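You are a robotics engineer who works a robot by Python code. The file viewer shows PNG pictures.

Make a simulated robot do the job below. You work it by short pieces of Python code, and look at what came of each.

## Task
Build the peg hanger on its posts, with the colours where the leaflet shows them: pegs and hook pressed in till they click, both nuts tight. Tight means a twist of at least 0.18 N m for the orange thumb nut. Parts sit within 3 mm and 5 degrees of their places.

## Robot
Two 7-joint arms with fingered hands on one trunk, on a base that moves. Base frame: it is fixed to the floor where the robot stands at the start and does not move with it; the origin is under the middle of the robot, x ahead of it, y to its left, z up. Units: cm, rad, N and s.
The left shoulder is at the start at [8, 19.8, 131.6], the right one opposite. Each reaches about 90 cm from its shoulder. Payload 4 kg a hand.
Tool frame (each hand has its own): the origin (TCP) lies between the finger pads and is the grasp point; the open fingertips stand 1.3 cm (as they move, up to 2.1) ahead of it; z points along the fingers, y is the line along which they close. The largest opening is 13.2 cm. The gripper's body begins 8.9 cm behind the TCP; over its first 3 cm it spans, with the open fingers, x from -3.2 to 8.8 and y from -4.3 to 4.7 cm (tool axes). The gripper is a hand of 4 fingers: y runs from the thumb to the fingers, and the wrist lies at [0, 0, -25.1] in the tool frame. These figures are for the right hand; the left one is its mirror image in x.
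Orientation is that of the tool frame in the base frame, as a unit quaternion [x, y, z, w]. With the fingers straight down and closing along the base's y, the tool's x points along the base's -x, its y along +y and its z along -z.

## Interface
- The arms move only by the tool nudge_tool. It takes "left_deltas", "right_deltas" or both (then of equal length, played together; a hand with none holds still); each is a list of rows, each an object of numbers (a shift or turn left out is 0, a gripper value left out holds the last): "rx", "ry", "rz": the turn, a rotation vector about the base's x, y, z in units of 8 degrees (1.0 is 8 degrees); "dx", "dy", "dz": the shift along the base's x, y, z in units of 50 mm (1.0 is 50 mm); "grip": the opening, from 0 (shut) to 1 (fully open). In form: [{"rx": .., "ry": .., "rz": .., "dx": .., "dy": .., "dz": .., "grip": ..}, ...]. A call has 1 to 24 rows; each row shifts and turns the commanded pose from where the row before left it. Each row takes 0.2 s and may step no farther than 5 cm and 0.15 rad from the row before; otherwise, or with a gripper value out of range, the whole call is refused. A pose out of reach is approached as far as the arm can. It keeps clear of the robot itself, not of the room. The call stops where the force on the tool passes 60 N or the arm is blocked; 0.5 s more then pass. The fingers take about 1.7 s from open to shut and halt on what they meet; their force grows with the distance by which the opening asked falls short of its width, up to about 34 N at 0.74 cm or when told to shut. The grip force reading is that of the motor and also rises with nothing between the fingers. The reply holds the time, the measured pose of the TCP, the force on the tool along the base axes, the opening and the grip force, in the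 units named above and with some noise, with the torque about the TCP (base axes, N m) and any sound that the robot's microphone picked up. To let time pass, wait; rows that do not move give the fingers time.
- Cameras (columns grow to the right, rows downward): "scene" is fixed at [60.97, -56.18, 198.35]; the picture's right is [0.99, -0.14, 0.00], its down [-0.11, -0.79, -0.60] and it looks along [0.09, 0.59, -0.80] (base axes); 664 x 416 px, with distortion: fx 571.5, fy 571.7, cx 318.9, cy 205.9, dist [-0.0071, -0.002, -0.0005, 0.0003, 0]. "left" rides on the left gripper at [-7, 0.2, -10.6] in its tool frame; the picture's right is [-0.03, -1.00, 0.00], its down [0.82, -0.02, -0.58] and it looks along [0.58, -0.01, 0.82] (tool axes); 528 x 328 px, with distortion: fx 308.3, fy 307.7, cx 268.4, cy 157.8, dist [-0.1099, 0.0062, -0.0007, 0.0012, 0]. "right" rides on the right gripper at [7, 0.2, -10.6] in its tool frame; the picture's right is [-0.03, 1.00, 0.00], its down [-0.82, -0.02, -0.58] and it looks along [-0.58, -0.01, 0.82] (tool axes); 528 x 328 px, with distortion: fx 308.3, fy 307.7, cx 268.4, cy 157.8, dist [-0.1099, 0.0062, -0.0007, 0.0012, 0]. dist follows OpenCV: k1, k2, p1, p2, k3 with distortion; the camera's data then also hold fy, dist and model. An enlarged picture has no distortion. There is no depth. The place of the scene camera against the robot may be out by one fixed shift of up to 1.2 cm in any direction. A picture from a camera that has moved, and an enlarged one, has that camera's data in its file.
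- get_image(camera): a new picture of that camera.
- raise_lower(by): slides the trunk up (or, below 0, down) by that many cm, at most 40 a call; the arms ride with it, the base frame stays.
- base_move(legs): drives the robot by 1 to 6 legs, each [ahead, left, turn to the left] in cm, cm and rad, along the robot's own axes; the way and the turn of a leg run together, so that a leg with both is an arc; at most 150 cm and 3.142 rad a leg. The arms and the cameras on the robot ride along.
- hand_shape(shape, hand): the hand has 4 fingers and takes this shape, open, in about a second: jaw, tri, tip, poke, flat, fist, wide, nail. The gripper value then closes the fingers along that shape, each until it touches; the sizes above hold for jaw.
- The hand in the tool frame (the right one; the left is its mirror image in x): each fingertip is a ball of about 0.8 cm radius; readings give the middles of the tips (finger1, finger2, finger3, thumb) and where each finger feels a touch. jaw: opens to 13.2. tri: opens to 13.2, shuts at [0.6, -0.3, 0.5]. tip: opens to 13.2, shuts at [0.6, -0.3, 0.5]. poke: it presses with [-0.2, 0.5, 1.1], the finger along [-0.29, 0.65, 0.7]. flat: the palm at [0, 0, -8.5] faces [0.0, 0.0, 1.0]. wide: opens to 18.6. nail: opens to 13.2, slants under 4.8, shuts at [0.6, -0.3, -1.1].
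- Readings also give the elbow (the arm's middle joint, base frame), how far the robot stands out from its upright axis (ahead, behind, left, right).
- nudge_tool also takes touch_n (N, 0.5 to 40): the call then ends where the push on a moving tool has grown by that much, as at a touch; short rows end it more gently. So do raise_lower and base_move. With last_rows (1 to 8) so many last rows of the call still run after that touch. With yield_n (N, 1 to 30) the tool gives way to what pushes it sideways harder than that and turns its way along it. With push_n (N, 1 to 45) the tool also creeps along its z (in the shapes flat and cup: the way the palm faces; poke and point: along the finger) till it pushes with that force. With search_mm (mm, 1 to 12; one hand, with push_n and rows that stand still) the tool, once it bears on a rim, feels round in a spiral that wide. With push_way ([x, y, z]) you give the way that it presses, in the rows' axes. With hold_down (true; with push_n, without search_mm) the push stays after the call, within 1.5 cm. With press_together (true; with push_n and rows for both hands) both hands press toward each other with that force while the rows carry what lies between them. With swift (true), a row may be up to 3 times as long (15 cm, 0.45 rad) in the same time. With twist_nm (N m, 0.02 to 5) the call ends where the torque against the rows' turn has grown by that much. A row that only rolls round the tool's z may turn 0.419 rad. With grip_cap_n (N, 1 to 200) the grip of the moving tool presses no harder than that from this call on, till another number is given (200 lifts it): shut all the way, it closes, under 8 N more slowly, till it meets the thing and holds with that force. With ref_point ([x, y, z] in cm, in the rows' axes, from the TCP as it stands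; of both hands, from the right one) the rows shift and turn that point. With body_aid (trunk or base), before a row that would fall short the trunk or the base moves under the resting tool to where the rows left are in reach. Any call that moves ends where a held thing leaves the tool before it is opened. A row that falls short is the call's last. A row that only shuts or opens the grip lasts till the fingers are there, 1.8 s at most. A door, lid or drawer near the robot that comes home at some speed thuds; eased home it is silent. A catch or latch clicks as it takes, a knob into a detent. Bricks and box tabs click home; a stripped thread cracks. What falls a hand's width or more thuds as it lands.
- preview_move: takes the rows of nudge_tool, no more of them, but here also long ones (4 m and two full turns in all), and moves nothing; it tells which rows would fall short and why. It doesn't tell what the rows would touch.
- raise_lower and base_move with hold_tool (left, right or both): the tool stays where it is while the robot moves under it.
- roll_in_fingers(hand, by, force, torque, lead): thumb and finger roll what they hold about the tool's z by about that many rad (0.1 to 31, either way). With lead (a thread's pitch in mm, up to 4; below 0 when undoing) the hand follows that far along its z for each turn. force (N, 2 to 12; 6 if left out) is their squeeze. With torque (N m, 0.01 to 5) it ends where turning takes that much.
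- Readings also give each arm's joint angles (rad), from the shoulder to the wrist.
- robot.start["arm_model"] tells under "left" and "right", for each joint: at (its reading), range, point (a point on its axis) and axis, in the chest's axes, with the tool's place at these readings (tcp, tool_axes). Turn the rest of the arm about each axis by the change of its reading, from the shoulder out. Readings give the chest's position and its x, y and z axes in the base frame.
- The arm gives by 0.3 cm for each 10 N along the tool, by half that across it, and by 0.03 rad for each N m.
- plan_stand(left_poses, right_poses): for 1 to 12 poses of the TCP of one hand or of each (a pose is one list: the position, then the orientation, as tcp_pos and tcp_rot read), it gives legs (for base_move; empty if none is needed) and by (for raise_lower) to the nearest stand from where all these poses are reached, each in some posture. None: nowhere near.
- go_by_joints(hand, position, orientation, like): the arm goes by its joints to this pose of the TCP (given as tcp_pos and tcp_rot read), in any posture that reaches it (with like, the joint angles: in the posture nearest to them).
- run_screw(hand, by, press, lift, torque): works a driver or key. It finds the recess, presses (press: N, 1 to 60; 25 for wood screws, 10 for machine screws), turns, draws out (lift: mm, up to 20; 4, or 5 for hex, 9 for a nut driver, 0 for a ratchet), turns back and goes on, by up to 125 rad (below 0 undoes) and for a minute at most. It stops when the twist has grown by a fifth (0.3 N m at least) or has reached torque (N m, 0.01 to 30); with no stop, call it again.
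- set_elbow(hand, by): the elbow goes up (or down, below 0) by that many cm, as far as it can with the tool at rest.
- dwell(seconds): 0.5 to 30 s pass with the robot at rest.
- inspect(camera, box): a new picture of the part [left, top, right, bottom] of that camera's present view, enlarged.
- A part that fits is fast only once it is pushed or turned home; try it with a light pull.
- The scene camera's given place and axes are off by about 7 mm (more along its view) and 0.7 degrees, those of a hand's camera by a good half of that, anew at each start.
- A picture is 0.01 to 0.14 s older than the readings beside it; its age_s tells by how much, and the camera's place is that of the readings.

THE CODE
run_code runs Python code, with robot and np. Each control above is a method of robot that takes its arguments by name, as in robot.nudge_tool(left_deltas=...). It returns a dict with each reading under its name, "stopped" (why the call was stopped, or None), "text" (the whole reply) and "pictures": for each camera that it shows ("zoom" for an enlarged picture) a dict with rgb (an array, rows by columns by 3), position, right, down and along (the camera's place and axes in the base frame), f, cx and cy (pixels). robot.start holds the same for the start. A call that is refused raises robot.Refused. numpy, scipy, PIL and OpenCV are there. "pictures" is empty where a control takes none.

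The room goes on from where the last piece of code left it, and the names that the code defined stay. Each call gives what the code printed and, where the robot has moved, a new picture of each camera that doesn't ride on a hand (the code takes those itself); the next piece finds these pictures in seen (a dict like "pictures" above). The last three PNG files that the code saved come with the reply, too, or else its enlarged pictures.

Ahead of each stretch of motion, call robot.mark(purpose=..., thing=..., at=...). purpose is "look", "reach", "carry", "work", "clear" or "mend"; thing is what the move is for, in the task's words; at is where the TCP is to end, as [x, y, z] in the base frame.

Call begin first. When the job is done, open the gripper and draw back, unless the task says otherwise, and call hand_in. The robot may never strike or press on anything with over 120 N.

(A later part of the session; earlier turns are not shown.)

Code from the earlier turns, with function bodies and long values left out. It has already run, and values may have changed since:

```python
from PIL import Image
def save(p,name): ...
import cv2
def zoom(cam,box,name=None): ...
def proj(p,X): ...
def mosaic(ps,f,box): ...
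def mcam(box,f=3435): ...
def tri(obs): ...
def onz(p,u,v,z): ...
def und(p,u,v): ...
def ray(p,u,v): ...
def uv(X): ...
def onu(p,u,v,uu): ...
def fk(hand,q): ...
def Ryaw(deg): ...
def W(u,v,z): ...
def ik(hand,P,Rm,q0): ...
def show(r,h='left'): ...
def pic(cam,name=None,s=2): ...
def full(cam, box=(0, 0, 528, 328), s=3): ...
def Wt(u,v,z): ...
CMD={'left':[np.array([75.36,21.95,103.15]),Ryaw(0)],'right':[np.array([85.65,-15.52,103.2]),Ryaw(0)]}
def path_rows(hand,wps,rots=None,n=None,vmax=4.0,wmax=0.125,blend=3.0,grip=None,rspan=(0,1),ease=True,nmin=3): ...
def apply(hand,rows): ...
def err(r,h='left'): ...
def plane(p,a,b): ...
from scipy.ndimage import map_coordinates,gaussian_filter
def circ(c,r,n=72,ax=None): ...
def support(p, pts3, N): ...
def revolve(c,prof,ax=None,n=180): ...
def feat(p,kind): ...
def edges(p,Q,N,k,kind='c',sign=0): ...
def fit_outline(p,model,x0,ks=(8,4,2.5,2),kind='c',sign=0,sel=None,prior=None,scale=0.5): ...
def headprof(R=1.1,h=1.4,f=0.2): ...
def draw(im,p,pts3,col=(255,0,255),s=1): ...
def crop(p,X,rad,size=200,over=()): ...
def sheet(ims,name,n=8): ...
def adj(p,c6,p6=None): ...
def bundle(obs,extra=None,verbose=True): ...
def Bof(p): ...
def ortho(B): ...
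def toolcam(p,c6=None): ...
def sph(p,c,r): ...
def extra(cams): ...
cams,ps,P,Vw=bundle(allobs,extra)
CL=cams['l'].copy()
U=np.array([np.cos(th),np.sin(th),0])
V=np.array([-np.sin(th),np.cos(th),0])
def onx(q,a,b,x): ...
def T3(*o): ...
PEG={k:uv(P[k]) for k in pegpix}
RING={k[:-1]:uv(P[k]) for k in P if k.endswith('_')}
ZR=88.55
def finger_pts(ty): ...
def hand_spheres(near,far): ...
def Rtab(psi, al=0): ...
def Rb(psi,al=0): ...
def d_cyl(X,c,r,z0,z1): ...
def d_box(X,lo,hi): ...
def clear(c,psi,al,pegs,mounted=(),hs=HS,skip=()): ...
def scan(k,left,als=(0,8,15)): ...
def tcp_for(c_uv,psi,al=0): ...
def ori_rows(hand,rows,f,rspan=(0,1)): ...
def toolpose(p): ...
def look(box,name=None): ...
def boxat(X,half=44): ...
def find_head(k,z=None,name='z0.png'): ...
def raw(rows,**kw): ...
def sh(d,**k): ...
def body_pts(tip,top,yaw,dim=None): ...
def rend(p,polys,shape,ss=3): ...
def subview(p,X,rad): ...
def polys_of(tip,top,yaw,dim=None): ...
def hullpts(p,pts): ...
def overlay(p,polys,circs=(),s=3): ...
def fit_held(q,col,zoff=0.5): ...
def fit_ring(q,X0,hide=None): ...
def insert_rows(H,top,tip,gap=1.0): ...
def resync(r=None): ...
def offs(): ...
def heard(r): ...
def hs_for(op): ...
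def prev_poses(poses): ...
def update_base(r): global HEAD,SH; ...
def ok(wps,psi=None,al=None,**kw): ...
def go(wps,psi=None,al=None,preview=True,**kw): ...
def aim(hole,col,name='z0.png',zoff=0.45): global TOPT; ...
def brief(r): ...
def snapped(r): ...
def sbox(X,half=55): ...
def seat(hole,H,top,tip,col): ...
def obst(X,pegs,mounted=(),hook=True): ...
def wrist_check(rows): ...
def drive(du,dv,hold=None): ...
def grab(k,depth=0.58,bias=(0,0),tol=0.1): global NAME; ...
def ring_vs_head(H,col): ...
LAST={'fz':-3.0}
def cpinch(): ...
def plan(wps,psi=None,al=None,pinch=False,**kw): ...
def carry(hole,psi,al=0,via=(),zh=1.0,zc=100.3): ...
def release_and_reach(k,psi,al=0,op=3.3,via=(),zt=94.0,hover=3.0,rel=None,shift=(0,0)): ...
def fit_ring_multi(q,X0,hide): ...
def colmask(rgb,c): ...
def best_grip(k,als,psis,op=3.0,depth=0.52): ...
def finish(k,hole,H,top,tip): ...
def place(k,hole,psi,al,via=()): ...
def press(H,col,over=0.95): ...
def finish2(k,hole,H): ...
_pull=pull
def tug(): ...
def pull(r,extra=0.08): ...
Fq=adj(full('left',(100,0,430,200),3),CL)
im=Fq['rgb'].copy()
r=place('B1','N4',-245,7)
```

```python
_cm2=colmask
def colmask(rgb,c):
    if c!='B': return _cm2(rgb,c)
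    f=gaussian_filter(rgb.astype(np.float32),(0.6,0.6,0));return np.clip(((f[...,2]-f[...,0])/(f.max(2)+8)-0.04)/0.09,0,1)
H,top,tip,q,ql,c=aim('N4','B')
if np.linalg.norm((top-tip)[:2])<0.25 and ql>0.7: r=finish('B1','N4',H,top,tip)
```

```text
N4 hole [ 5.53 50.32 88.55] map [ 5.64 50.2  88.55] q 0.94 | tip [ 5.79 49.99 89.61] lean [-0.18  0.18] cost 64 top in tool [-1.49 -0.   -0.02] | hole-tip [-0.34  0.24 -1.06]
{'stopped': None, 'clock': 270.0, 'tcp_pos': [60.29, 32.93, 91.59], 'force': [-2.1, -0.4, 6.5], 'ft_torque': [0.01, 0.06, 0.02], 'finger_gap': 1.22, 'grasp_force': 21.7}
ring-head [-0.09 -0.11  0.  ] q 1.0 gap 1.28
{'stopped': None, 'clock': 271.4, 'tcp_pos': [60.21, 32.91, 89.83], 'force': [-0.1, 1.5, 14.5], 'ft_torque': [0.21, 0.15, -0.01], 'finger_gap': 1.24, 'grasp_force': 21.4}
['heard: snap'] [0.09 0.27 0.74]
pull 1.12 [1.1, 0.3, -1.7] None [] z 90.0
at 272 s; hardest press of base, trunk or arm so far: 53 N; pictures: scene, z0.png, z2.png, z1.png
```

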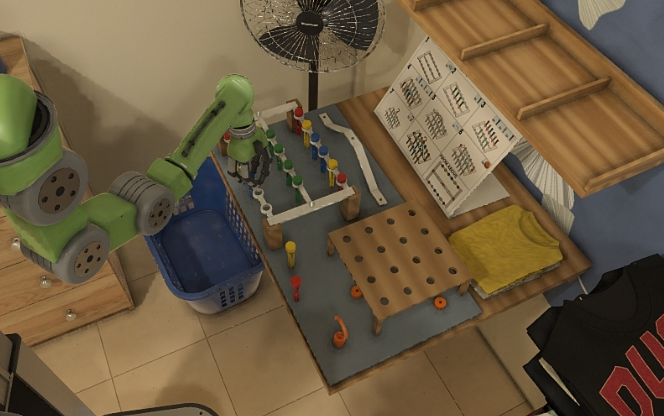

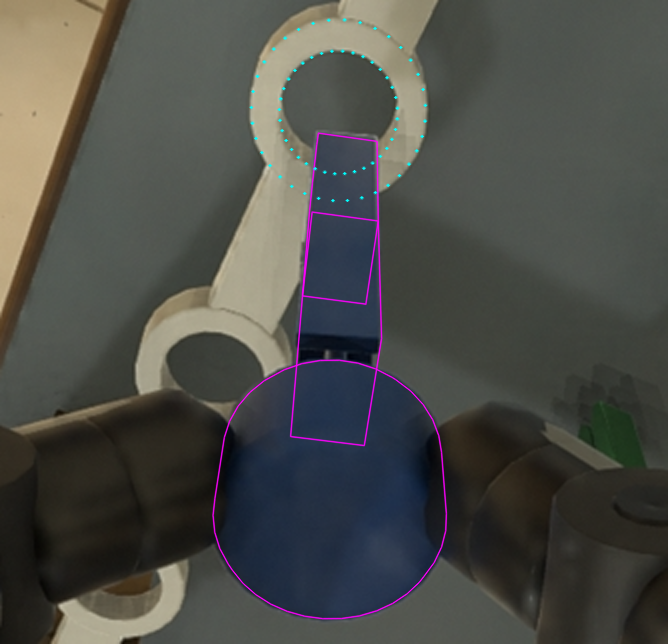

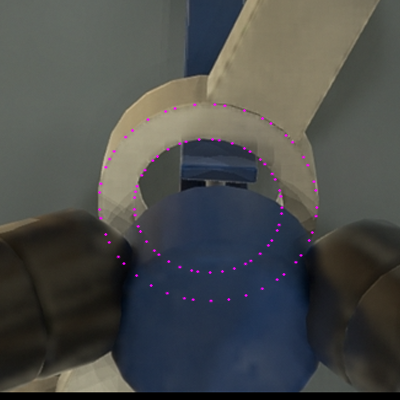

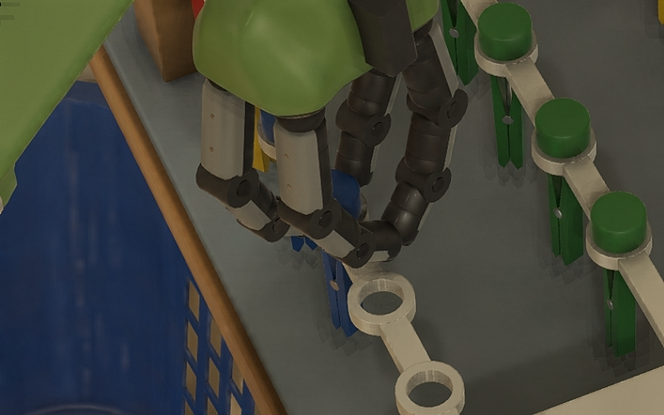

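```python
r=release_and_reach('Y2',-258,7);brief(r);print(r['left_joint angles'])
r=grab('Y2')
r=place('Y2','N5',-258,7)
```

```text
{'stopped': None, 'clock': 276.8, 'tcp_pos': [67.76, 11.77, 92.39], 'force': [-0.5, 0.5, 0.2], 'ft_torque': [0.01, -0.01, 0.05], 'finger_gap': 3.41, 'grasp_force': 0.1}
[0.387, -0.384, 1.276, 0.958, 0.981, -2.321, -2.126]
Y2 head [ 6.46 28.24 88.62] map [ 6.44 28.33 88.62] R 1.128 q 0.42 in tool [-2.22  0.07  3.47] tool-cmd [ 0.18 -0.03 -0.  ]
Y2 head [ 6.45 28.37 88.62] map [ 6.44 28.33 88.62] R 1.107 q 0.78 in tool [-1.83 -0.05 -0.25] tool-cmd [ 0.14 -0.05 -0.16]
left to do [-0.01  0.13  0.16] force [0.4, -0.1, 0.1]
held 1.24 20.0 [[-1.86, 1.04, 0.46], None, None, [-1.7, -1.08, 0.37]] [-0.3, -0.8, -1.1] [] [[-1.84, 1.61, 0.4], [1.76, 0.38, 0.56], [1.85, -0.51, 0.51], [-1.85, -1.68, 0.37]]
joints [0.796, -0.195, 1.382]
N5 hole [ 5.53 45.28 88.55] map [ 5.65 45.22 88.55] q 0.95 | tip [ 5.54 45.15 89.53] lean [0.66 0.63] cost 298 top in tool [-1.53 -0.05 -0.02] | hole-tip [-0.05  0.12 -0.98]
{'stopped': None, 'clock': 286.4, 'tcp_pos': [61.69, 27.9, 91.49], 'force': [-1.4, -0.7, 7.0], 'ft_torque': [0.05, 0.07, 0.01], 'finger_gap': 1.16, 'grasp_force': 21.8}
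ring-head [-0.14 -0.01  0.  ] q 0.94 gap 1.21
{'stopped': None, 'clock': 287.9, 'tcp_pos': [61.55, 27.77, 89.91], 'force': [-1.3, 1.5, 13.6], 'ft_torque': [0.18, 0.13, 0.04], 'finger_gap': 1.23, 'grasp_force': 22.0}
['heard: snap'] [0.18 0.16 0.71]
pull 1.05 [-0.9, 1.6, -1.9] None [] z 90.02
at 289 s; hardest press of base, trunk or arm so far: 53 N; pictures: scene, z0.png, z2.png, z1.png
```

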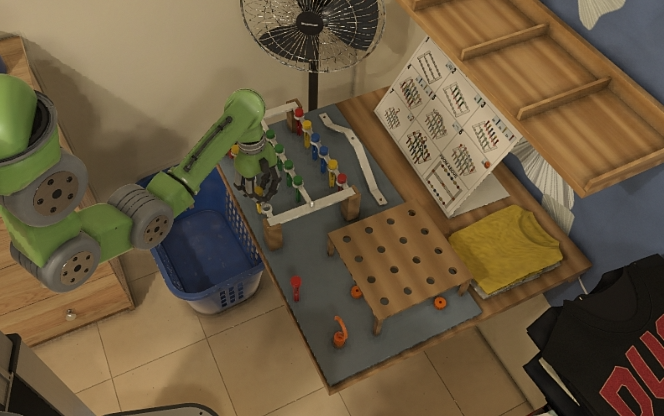

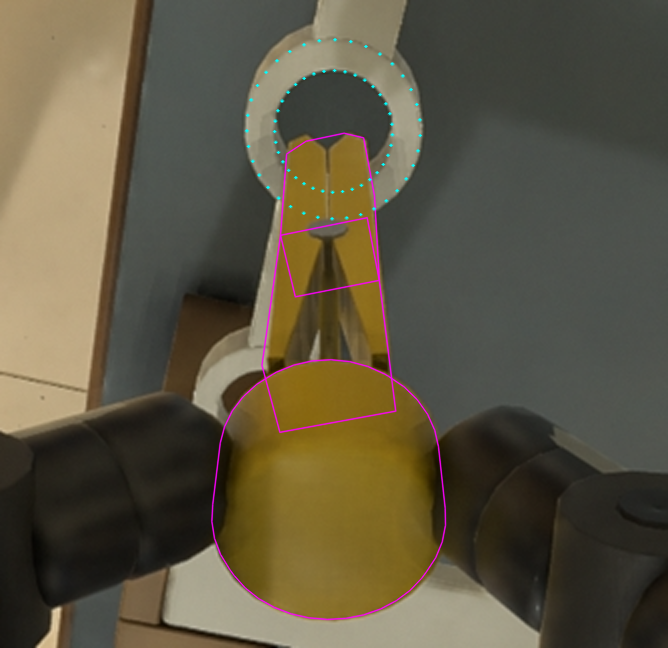

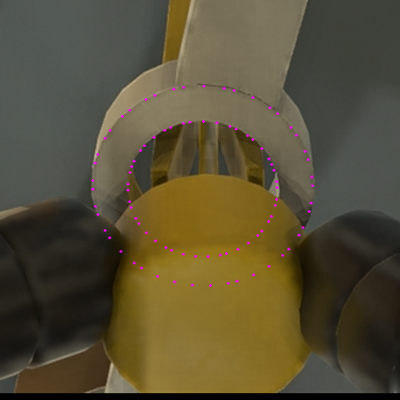

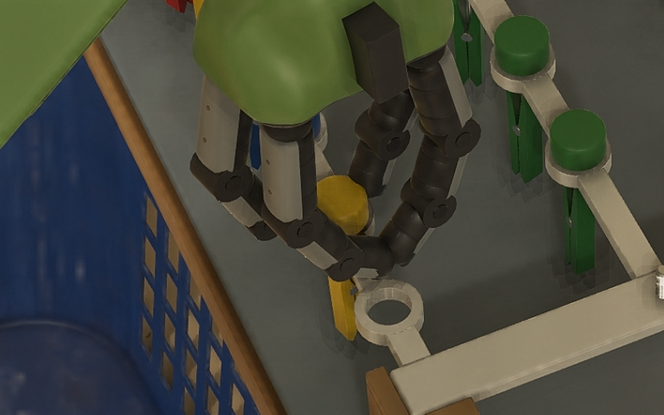

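```python
r=release_and_reach('R1',-295,7);brief(r);print(r['left_joint angles'])
r=grab('R1')
r=place('R1','N6',-262,7,via=[(7,28)])
```

```text
{'stopped': None, 'clock': 292.9, 'tcp_pos': [66.61, 2.71, 92.04], 'force': [1.2, 0.4, 0.0], 'ft_torque': [-0.02, -0.05, 0.04], 'finger_gap': 3.23, 'grasp_force': 0.0}
[0.162, -0.449, 1.269, 1.044, 1.059, -2.44, -2.459]
R1 head [ 3.84 19.68 88.62] map [ 3.87 19.73 88.62] R 1.121 q 0.44 in tool [-1.99 -0.06  3.28] tool-cmd [ 0.04  0.11 -0.22]
R1 head [ 3.9  19.73 88.62] map [ 3.87 19.73 88.62] R 1.124 q 0.37 in tool [-1.78  0.1   0.03] tool-cmd [ 0.17  0.13 -0.11]
left to do [-0.09  0.05 -0.11] force [-0.6, 1.1, 1.1]
held 1.09 22.1 [[-1.85, 1.41, 0.43], None, None, [-1.89, -0.9, 0.58]] [-0.9, 0.2, -0.3] [] [[-1.79, 1.82, 0.44], [1.81, 0.45, 0.44], [1.8, -0.47, 0.41], [-1.94, -1.4, 0.36]]
Traceback (most recent call last):
  File "code83", line 4, in <module>
    r=place('R1','N6',-262,7,via=[(7,28)])
  File "code74", line 3, in place
    r=carry(hole,psi,al,via=via,zh=1.0);print('joints',r['left_joint angles'][:3])
  File "code63", line 20, in carry
    return go(wps,psi,al,pinch=True,blend=[2.0]+[5]*len(via)+[1.2],rspan=(4.0/Lg.sum(),0.96),vmax=4.4)
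  File "code51", line 25, in go
    if s!='ok': raise RuntimeError(s)
                ^^^^^^^^^^^^^^^^^^^^^
RuntimeError: wrist too near by 0.4
at 296 s; hardest press of base, trunk or arm so far: 53 N; pictures: scene, z0.png, z2.png
```

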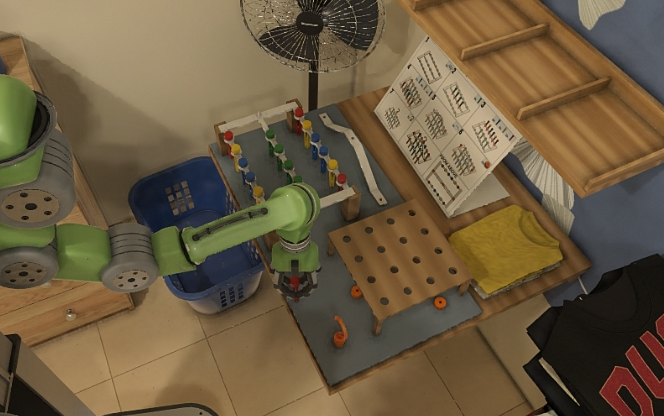

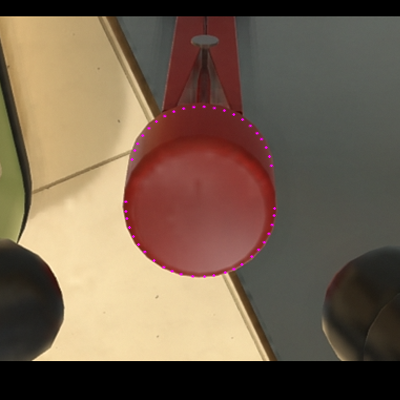

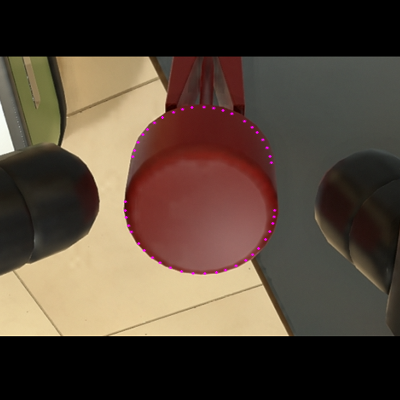

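```python
p0=cpinch();tg=Wt(*RING['N6'][:2],ZR+1.05+8.9)+offs()*0.5
wps=[p0+[0,0,3],Wt(7,27,100.5),np.r_[tg[:2],100.3],tg]
robot.mark(purpose='carry',thing='red peg',at=list(tcp_for([*RING['N6'][:2],ZR+1.9],-262,7)))
r=go(wps,-262,7,pinch=True,blend=[2,4,1.2],rspan=(0.1,0.95));print(r['left_joint angles'])
H,top,tip,q,ql,c=aim('N6','R')
if np.linalg.norm((top-tip)[:2])<0.3 and ql>0.7 and np.linalg.norm((H-tip)[:2])<0.8: r=finish('R1','N6',H,top,tip)
```

```text
[0.682, -0.318, 1.48, 0.785, 1.192, -2.597, -2.271]
N6 hole [ 5.66 40.16 88.55] map [ 5.65 40.24 88.55] q 0.89 | tip [ 5.75 39.98 89.53] lean [-1.06  0.06] cost 535 top in tool [-1.66  0.21 -0.04] | hole-tip [-0.14  0.15 -0.98]
{'stopped': None, 'clock': 302.3, 'tcp_pos': [63.15, 23.14, 91.67], 'force': [-1.9, -1.1, 6.9], 'ft_torque': [0.05, 0.13, 0.04], 'finger_gap': 1.15, 'grasp_force': 22.1}
ring-head [ 0.02 -0.15  0.  ] q 0.89 gap 1.48
{'stopped': None, 'clock': 303.8, 'tcp_pos': [63.2, 23.01, 89.7], 'force': [-0.7, -1.3, 14.3], 'ft_torque': [0.12, 0.24, 0.01], 'finger_gap': 1.16, 'grasp_force': 21.5}
['heard: snap'] [0.08 0.23 0.69]
pull 1.09 [-0.2, 0.8, -3.1] None [] z 89.9
at 305 s; hardest press of base, trunk or arm so far: 53 N; pictures: scene, z0.png, z2.png, z1.png
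```

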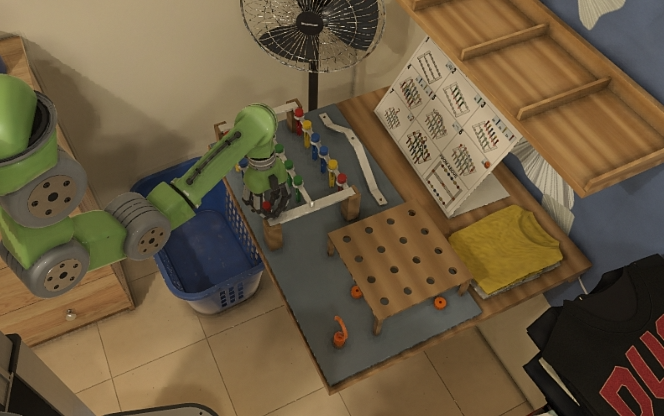

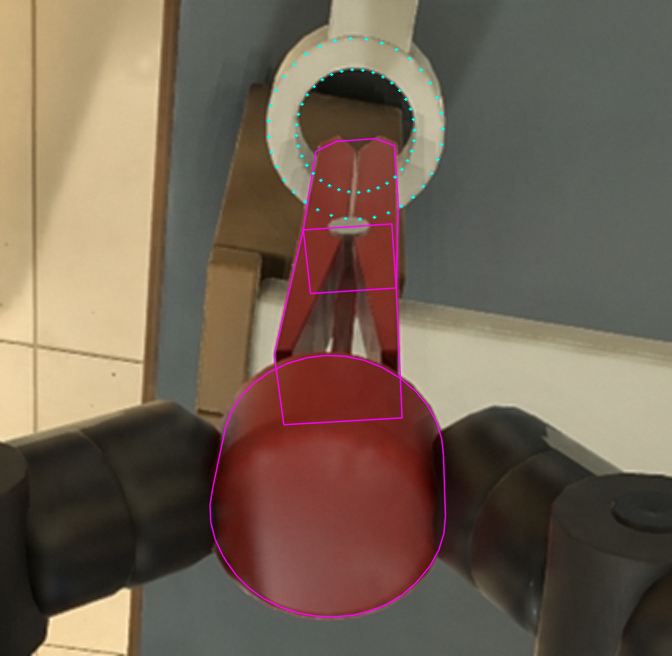

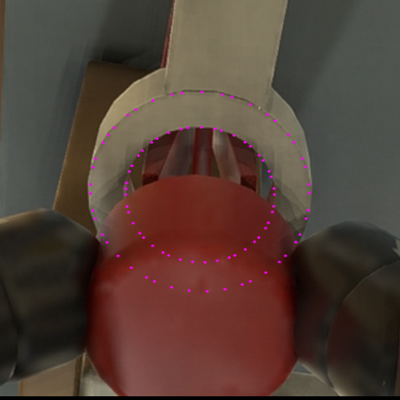

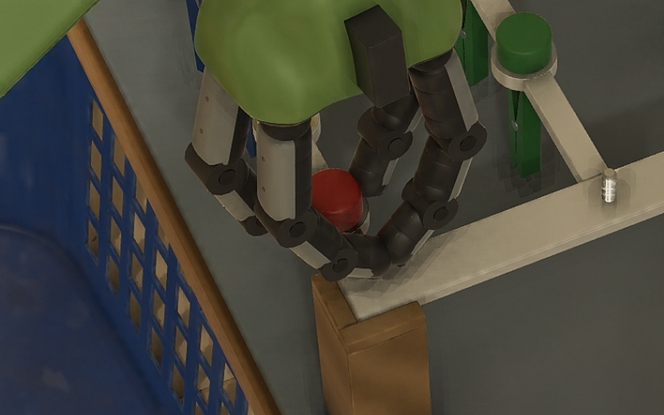

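```python
def wps_kw(wps,blend,pinch=False,r0=2.2,r1=0.97,vmax=4.4):
    p0=cpinch() if pinch else CMD['left'][0];Lg=np.linalg.norm(np.diff(np.array([p0]+list(wps)),axis=0),axis=1).sum()
    return dict(pinch=pinch,blend=blend,rspan=(r0/Lg,r1),vmax=vmax)
sft=(-21-uv(SH)[0],38-uv(SH)[1]);print(sft)
p0=cpinch();tg=Wt(35.42-sft[0],52.87-1.8-sft[1],93.0)
wps=[np.r_[p0[:2],94],tg];kw=wps_kw(wps,[2.0],True)
print(ok(wps,-90,0,**kw))
robot.mark(purpose='clear',thing='red peg',at=list(CMD['left'][0]));r=raw([sh([0,0,-0.25]),dict(grip=3.8/13.2)])
robot.mark(purpose='reach',thing='bridge',at=list(Wt(35.42,52.87,87)))
r=go(wps,-90,0,**kw);brief(r)
r=drive(*sft)
FB=adj(full('left',(120,0,420,328),3),CL);save(FB,'z0.png');print(FB['rgb'].shape)
T=[zoom('scene',[x,y,x+110,y+69]) for y in (90,150,200) for x in (205,305)]
M3=mosaic(T,3435,[205,90,415,260]);Image.fromarray(M3).save('z1.png')
```

```text
(np.float64(12.053331388904056), np.float64(11.968148947131851))
ok
{'stopped': None, 'clock': 311.9, 'tcp_pos': [79.08, 30.48, 93.38], 'force': [-0.1, -1.0, -0.3], 'ft_torque': [-0.01, -0.02, 0.01], 'finger_gap': 3.82, 'grasp_force': 0.0}
shoulder [-21.17  38.31 135.7 ] tcp [35.67 53.02 93.42] None [] [0.56, 0.702, 0.745] [0.042, -0.38, 1.52]
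(1051, 990, 3)
at 314 s; hardest press of base, trunk or arm so far: 53 N; pictures: scene, z0.png, z1.png
```

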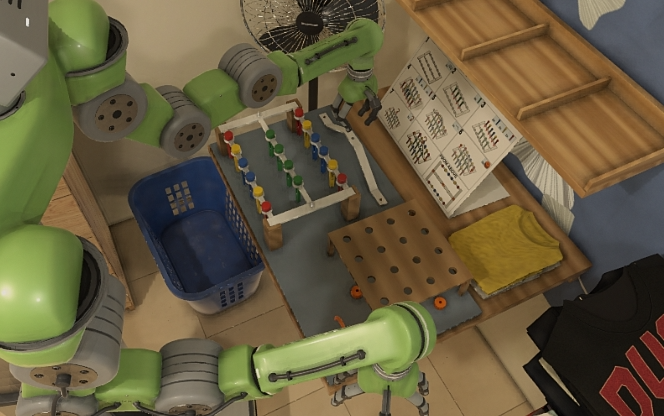

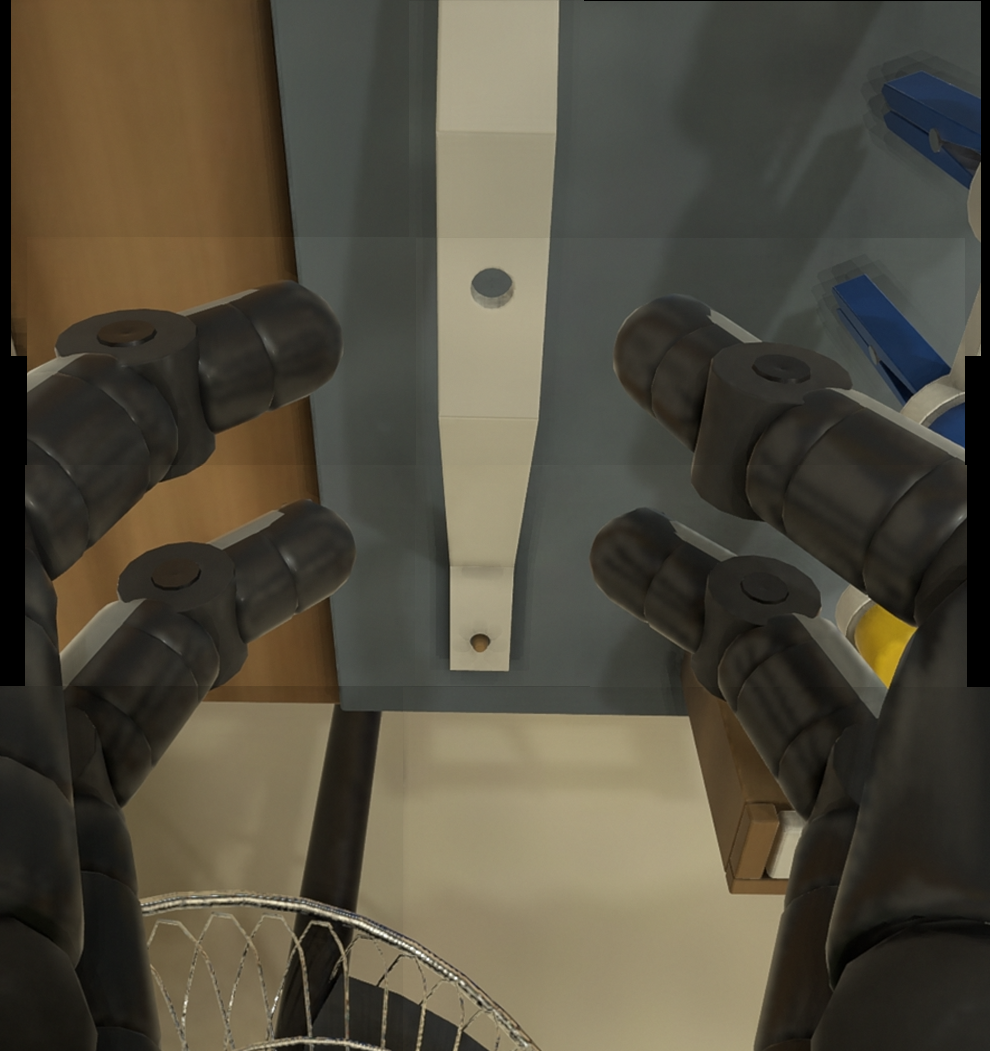

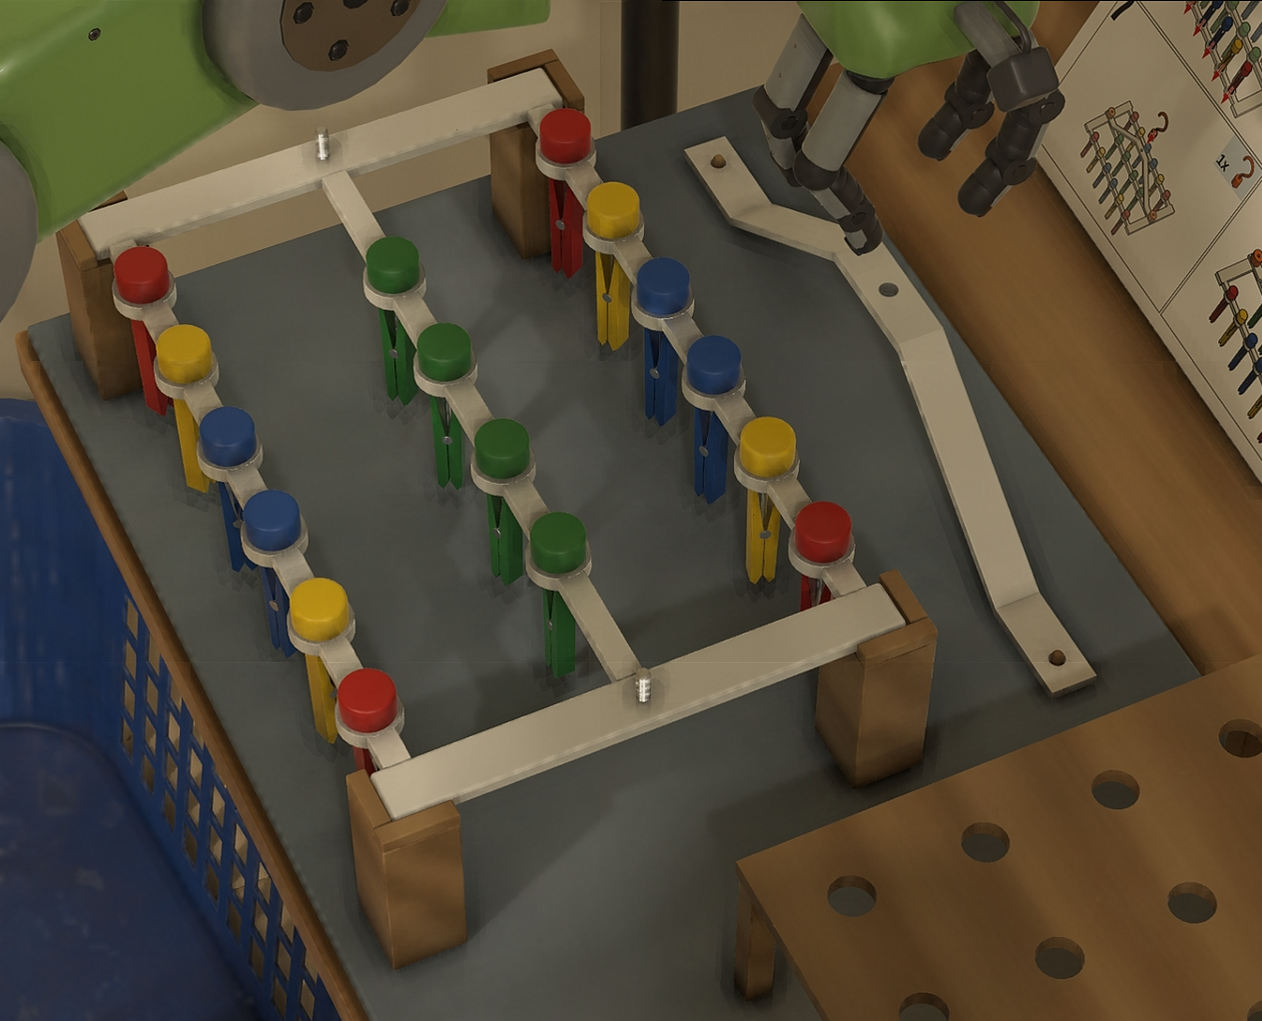

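```python
c1=Vw['C1']
for n,a,b in [('mid hole',(492,287),(888,289)),('flat near +u',(437,130),(945,331)),('flat near -u',(556,133),(899,344)),('flat far +u',(440,416),(880,238)),('flat far -u',(538,419),(836,256)),('end hole',(480,643),(718,161)),('end +u',(450,670),(725,137)),('end -u',(509,671),(685,150)),('foot +u',(450,565),(772,203)),('foot -u',(514,566),(733,219))]:
    X,res=tri([(FB,*a),(c1,*b)]);print(n,uv(X),res)
print(uv(onz(c1,1057,658,79.55)))
za=adj(zoom('left',[215,50,303,105],'z0.png'),CL);zb=adj(zoom('left',[220,165,308,220],'z1.png'),CL);zc=adj(zoom('scene',[355,180,405,212],'z2.png'),cams['s'])
for zz in (85.6,86.0,86.4): print(zz,np.linalg.norm(onz(FB,437,130,zz)-onz(FB,556,133,zz)),np.linalg.norm(onz(FB,496,131,zz)-onz(FB,489,417,zz)))
```

```text
mid hole [35.43 52.87 86.65] [0.01 0.01]
flat near +u [36.58 49.86 86.43] [0.06 0.06]
flat near -u [34.34 49.83 86.65] [0.02 0.02]
flat far +u [36.54 55.85 86.63] [0.07 0.07]
flat far -u [34.36 55.92 86.43] [0.12 0.12]
end hole [35.44 69.43 79.62] [0.06 0.06]
end +u [36.54 70.89 79.53] [0.11 0.11]
end -u [34.31 70.75 79.68] [0.09 0.09]
foot +u [36.56 65.88 79.53] [0.04 0.04]
foot -u [34.35 65.66 79.68] [0.09 0.09]
[35.46 36.41 79.55]
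85.6 2.3293794523180598 6.421819855372432
86.0 2.280317309488096 6.286561410184761
86.4 2.2312551666581175 6.151302964997087
at 314 s; hardest press of base, trunk or arm so far: 53 N; pictures: z0.png, z1.png, z2.png
```

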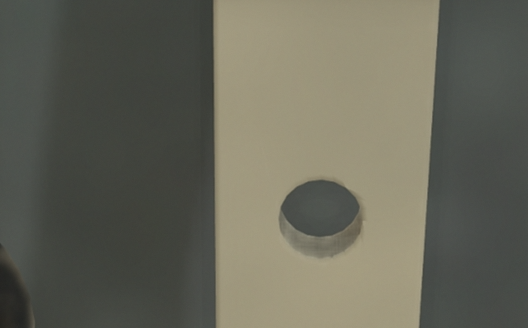

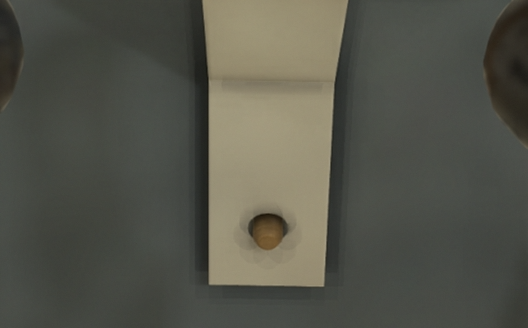

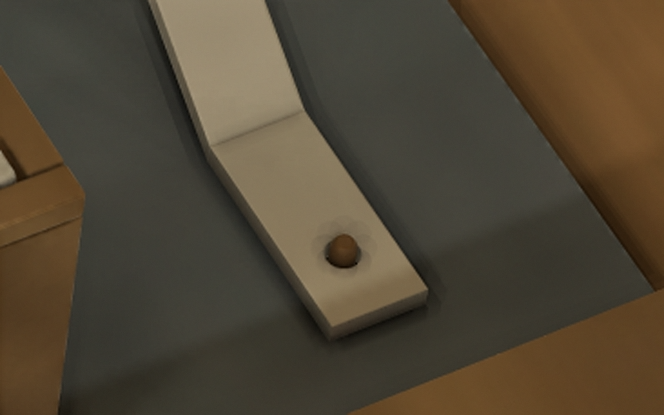

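```python
def mid_hole(X0,R_=0.42,name='z0.png'):
    q=look(boxat(X0,44));z=X0[2]
    x,ql=fit_outline(q,lambda y:circ([y[0],y[1],z],y[2],180),[X0[0],X0[1],R_],ks=(25,12,5,3),kind='g',sign=1,prior=np.array([0,0,30]))
    X=np.array([x[0],x[1],z]);Image.fromarray(crop(q,X,1.4,400,[circ(X,x[2])])).save(name);print('mid hole',uv(X),'R',x[2].round(3),'q',round(ql,2),'in tool',q['tR'].inv().apply(X-q['tp']));return X,q
X,q=mid_hole(Wt(35.43,52.87,86.6))
E=onz(zb,268,226,79.6);a=uv(E)-uv(X);print('axis',np.degrees(np.arctan2(a[0],a[1])),'tool x',np.degrees(np.arctan2(q['tR'].apply([1,0,0])@U,q['tR'].apply([1,0,0])@V)),q['tR'].apply([0,0,1]))
t=CMD['left'][0]+X+[0,0,0.2]-q['tp']
r=go([t+[0,0,2.5],t],-90,0,vmax=2.0,blend=1.0);brief(r)
X,q=mid_hole(Wt(35.43,52.87,86.6));print(q['tp']-X,np.degrees((q['tR']*Rb(-90,0).inv()).as_rotvec()))
pic('left','z1.png');zoom('scene',sbox(X),'z2.png');
```

```text
mid hole [35.44 52.79 86.6 ] R 0.325 q 0.36 in tool [-0.21 -0.21  6.82]
axis -0.01764937498041779 tool x 0.12910412602542304 [-0. -0. -1.]
{'stopped': None, 'clock': 315.6, 'tcp_pos': [86.9, 45.32, 86.77], 'force': [0.3, 0.2, 0.0], 'ft_torque': [-0.01, 0.02, -0.02], 'finger_gap': 3.82, 'grasp_force': 0.1}
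mid hole [35.44 52.9  86.6 ] R 0.433 q 0.76 in tool [0.22 0.03 0.17]
[ 0.04 -0.22  0.17] [-0.06  0.11 -0.11]
at 316 s; hardest press of base, trunk or arm so far: 53 N; pictures: scene, z0.png, z1.png, z2.png
```

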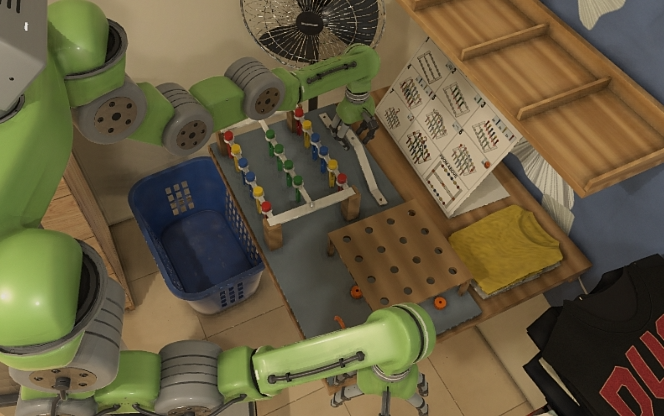

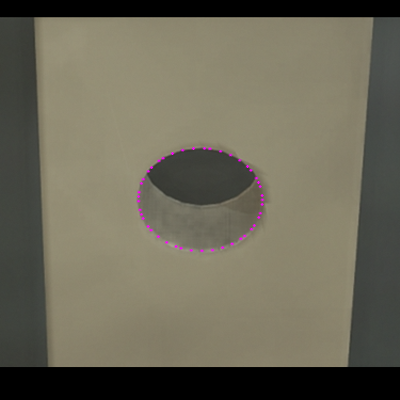

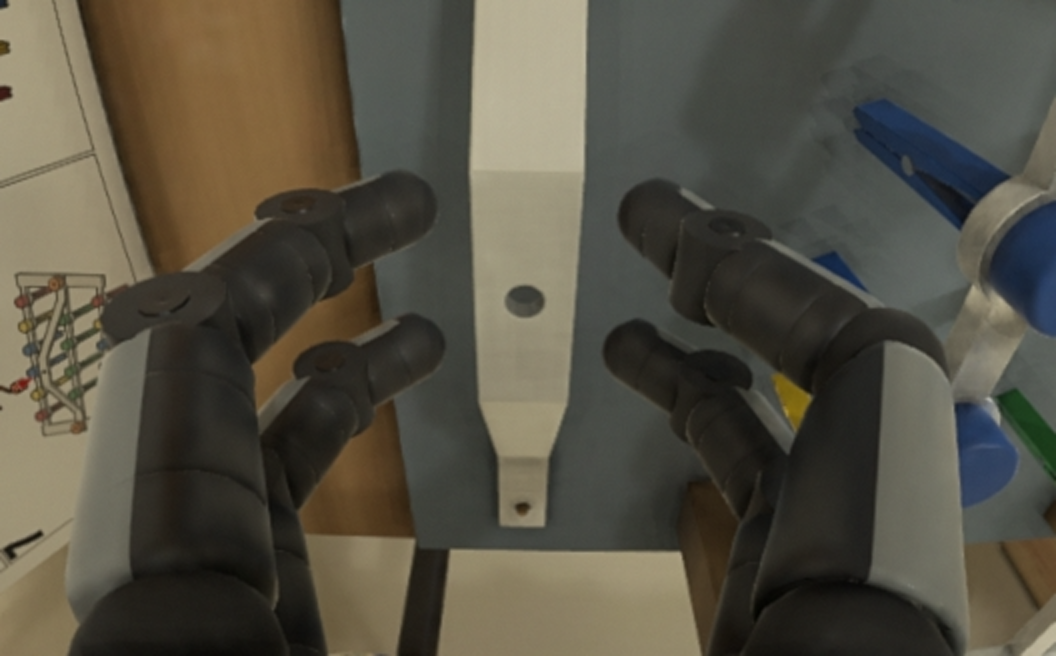

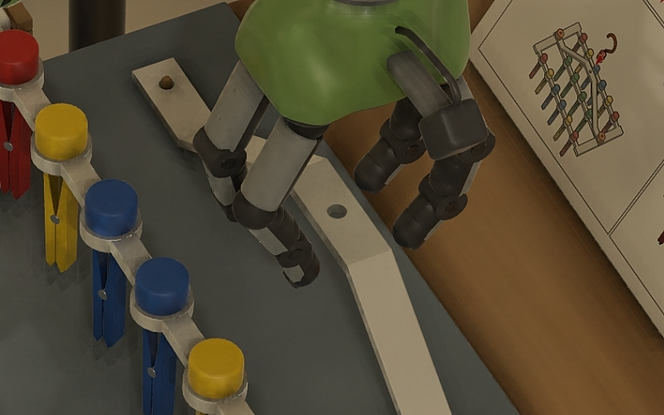

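```python
NAME='bridge'
EB=[220,220,308,275]
e0=look(EB,'z0.png')
r=raw([dict(grip=0.0)]+[dict(dx=0)]*4,grip_cap_n=25);brief(r);print(r['left_fingertips'],r.get('left_touch'),heard(r))
e1=look(EB,'z1.png');X,q=mid_hole(Wt(35.43,52.87,86.6),name='z2.png')
```

```text
{'stopped': 'stopped in row 3 (left hand): the held thing left the tool; the commanded pose is now the measured one', 'clock': 317.6, 'tcp_pos': [86.95, 45.37, 86.8], 'force': [0.2, 0.3, -0.4], 'ft_torque': [0.0, 0.01, 0.01], 'finger_gap': 0.76, 'grasp_force': 0.0}
[[-1.8, 0.62, 0.42], [1.8, 0.87, 0.53], [1.81, -0.76, 0.46], [-1.79, -1.59, 0.53]] None []
mid hole [35.4  52.82 86.6 ] R 0.392 q 0.29 in tool [0.1  0.   0.07]
at 318 s; hardest press of base, trunk or arm so far: 53 N; pictures: scene, z0.png, z1.png, z2.png
```

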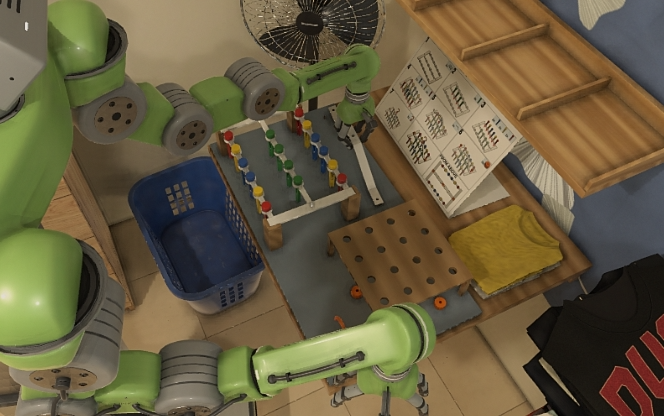

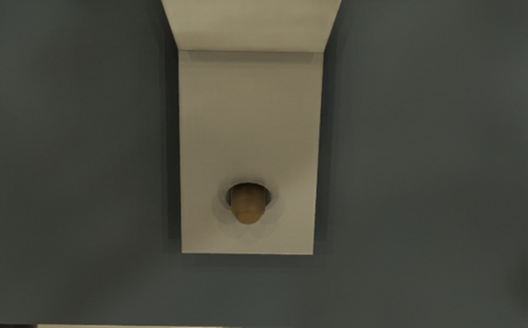

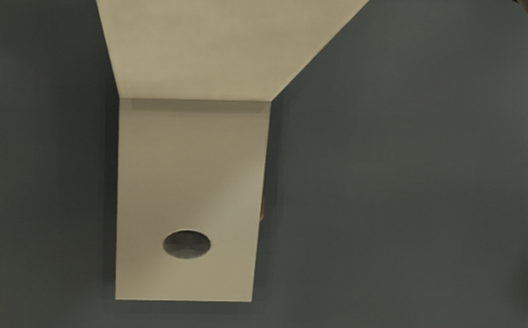

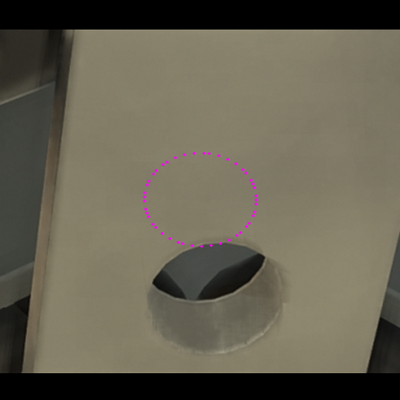

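```python
pic('left','z0.png');zoom('scene',[305,100,405,215],'z1.png');zoom('scene',sbox(Wt(35.4,52.9,87)),'z2.png');print(r['text'])
```

```text
clock: 317.6
left_tcp_pos: [86.95, 45.37, 86.8]
left_tcp_rot: [0.59, 0.808, -0.002, -0.001]
left_force: [0.2, 0.3, -0.4]
left_mean force: [-0.11, 0.05, 0.08]
left_ft_torque: [0.0, 0.01, 0.01]
left_finger_gap: 0.76
left_grasp_force: 0.0
left_shape: tip
left_fingertips: [[-1.8, 0.62, 0.42], [1.8, 0.87, 0.53], [1.81, -0.76, 0.46], [-1.79, -1.59, 0.53]]
left_joint angles: [0.557, 0.754, 0.468, 0.176, 0.508, -1.677, 0.255]
left_elbow: [61.64, 29.57, 120.74]
right_tcp_pos: [77.9, -26.45, 100.65]
right_tcp_rot: [-0.609, 0.793, -0.001, 0.001]
right_force: [-0.1, -0.2, 0.6]
right_mean force: [-0.22, -0.13, 0.1]
right_ft_torque: [-0.05, 0.02, -0.01]
right_finger_gap: 13.17
right_grasp_force: 0.0
right_shape: jaw
right_fingertips: [[1.79, 7.38, 0.56], [-1.78, 7.42, 0.49], [-1.82, -7.38, 0.48], [1.76, -7.36, 0.41]]
right_joint angles: [0.042, -0.38, 1.532, 0.855, 2.019, 2.67, -0.899]
right_elbow: [48.16, -25.52, 116.3]
left joints allow a turn about the tool's z of: [3.316, -2.793]
trunk travel left (down, up): [-76.4, 7.6]
robot x, y, heading: [29.73, -5.49, 0.01]
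stands out: [63.0, 27.5, 56.2, 30.6]
chest position: [30.14, -5.27, 135.4]
chest axes: [[1.0, 0.0044, -0.0027], [-0.0044, 1.0, -0.001], [0.0027, 0.001, 1.0]]
hardest press of base, trunk or arm so far: 53 N
stops so far: 1
stopped in row 3 (left hand): the held thing left the tool; the commanded pose is now the measured one
at 318 s; hardest press of base, trunk or arm so far: 53 N; pictures: z0.png, z1.png, z2.png
```

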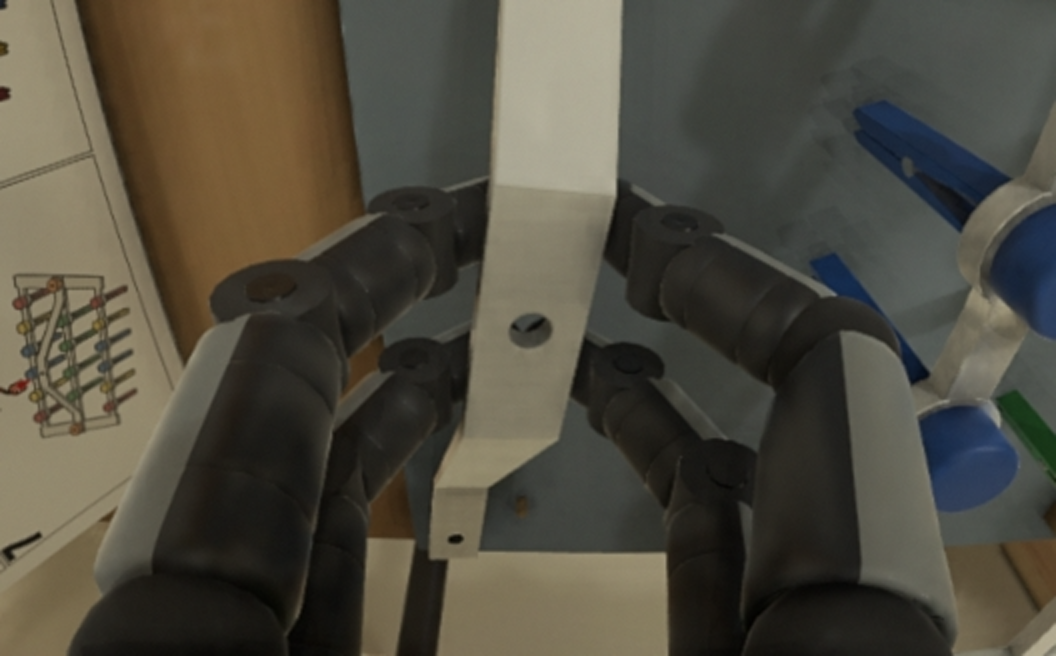

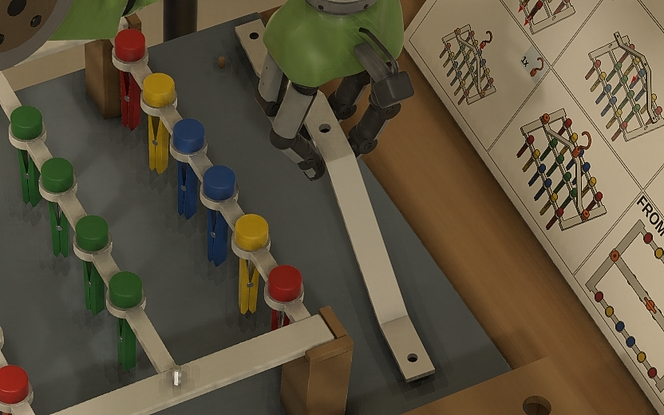

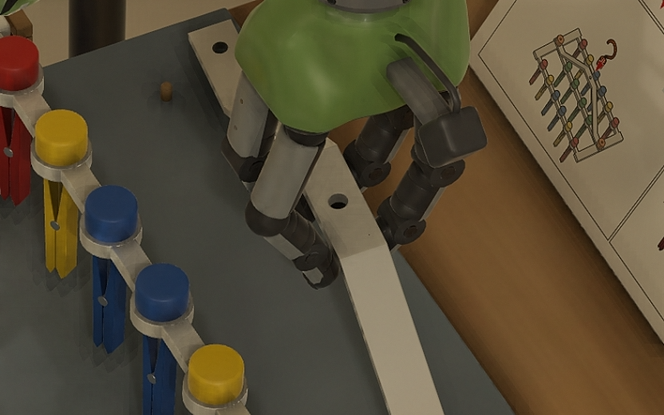

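```python
FB2=adj(full('left',(170,0,350,328),3),CL);save(FB2,'z0.png')
T=[zoom('scene',[x,y,x+110,y+69]) for y in (90,150) for x in (300,)]
M4_=mosaic(T,3435,[300,90,410,219]);Image.fromarray(M4_).save('z1.png');C4=adj(mcam([300,90]),cams['s']);C4['rgb']=M4_
zoom('scene',[355,180,405,212],'z2.png');
```

```text
at 318 s; hardest press of base, trunk or arm so far: 53 N; pictures: z0.png, z1.png, z2.png
```

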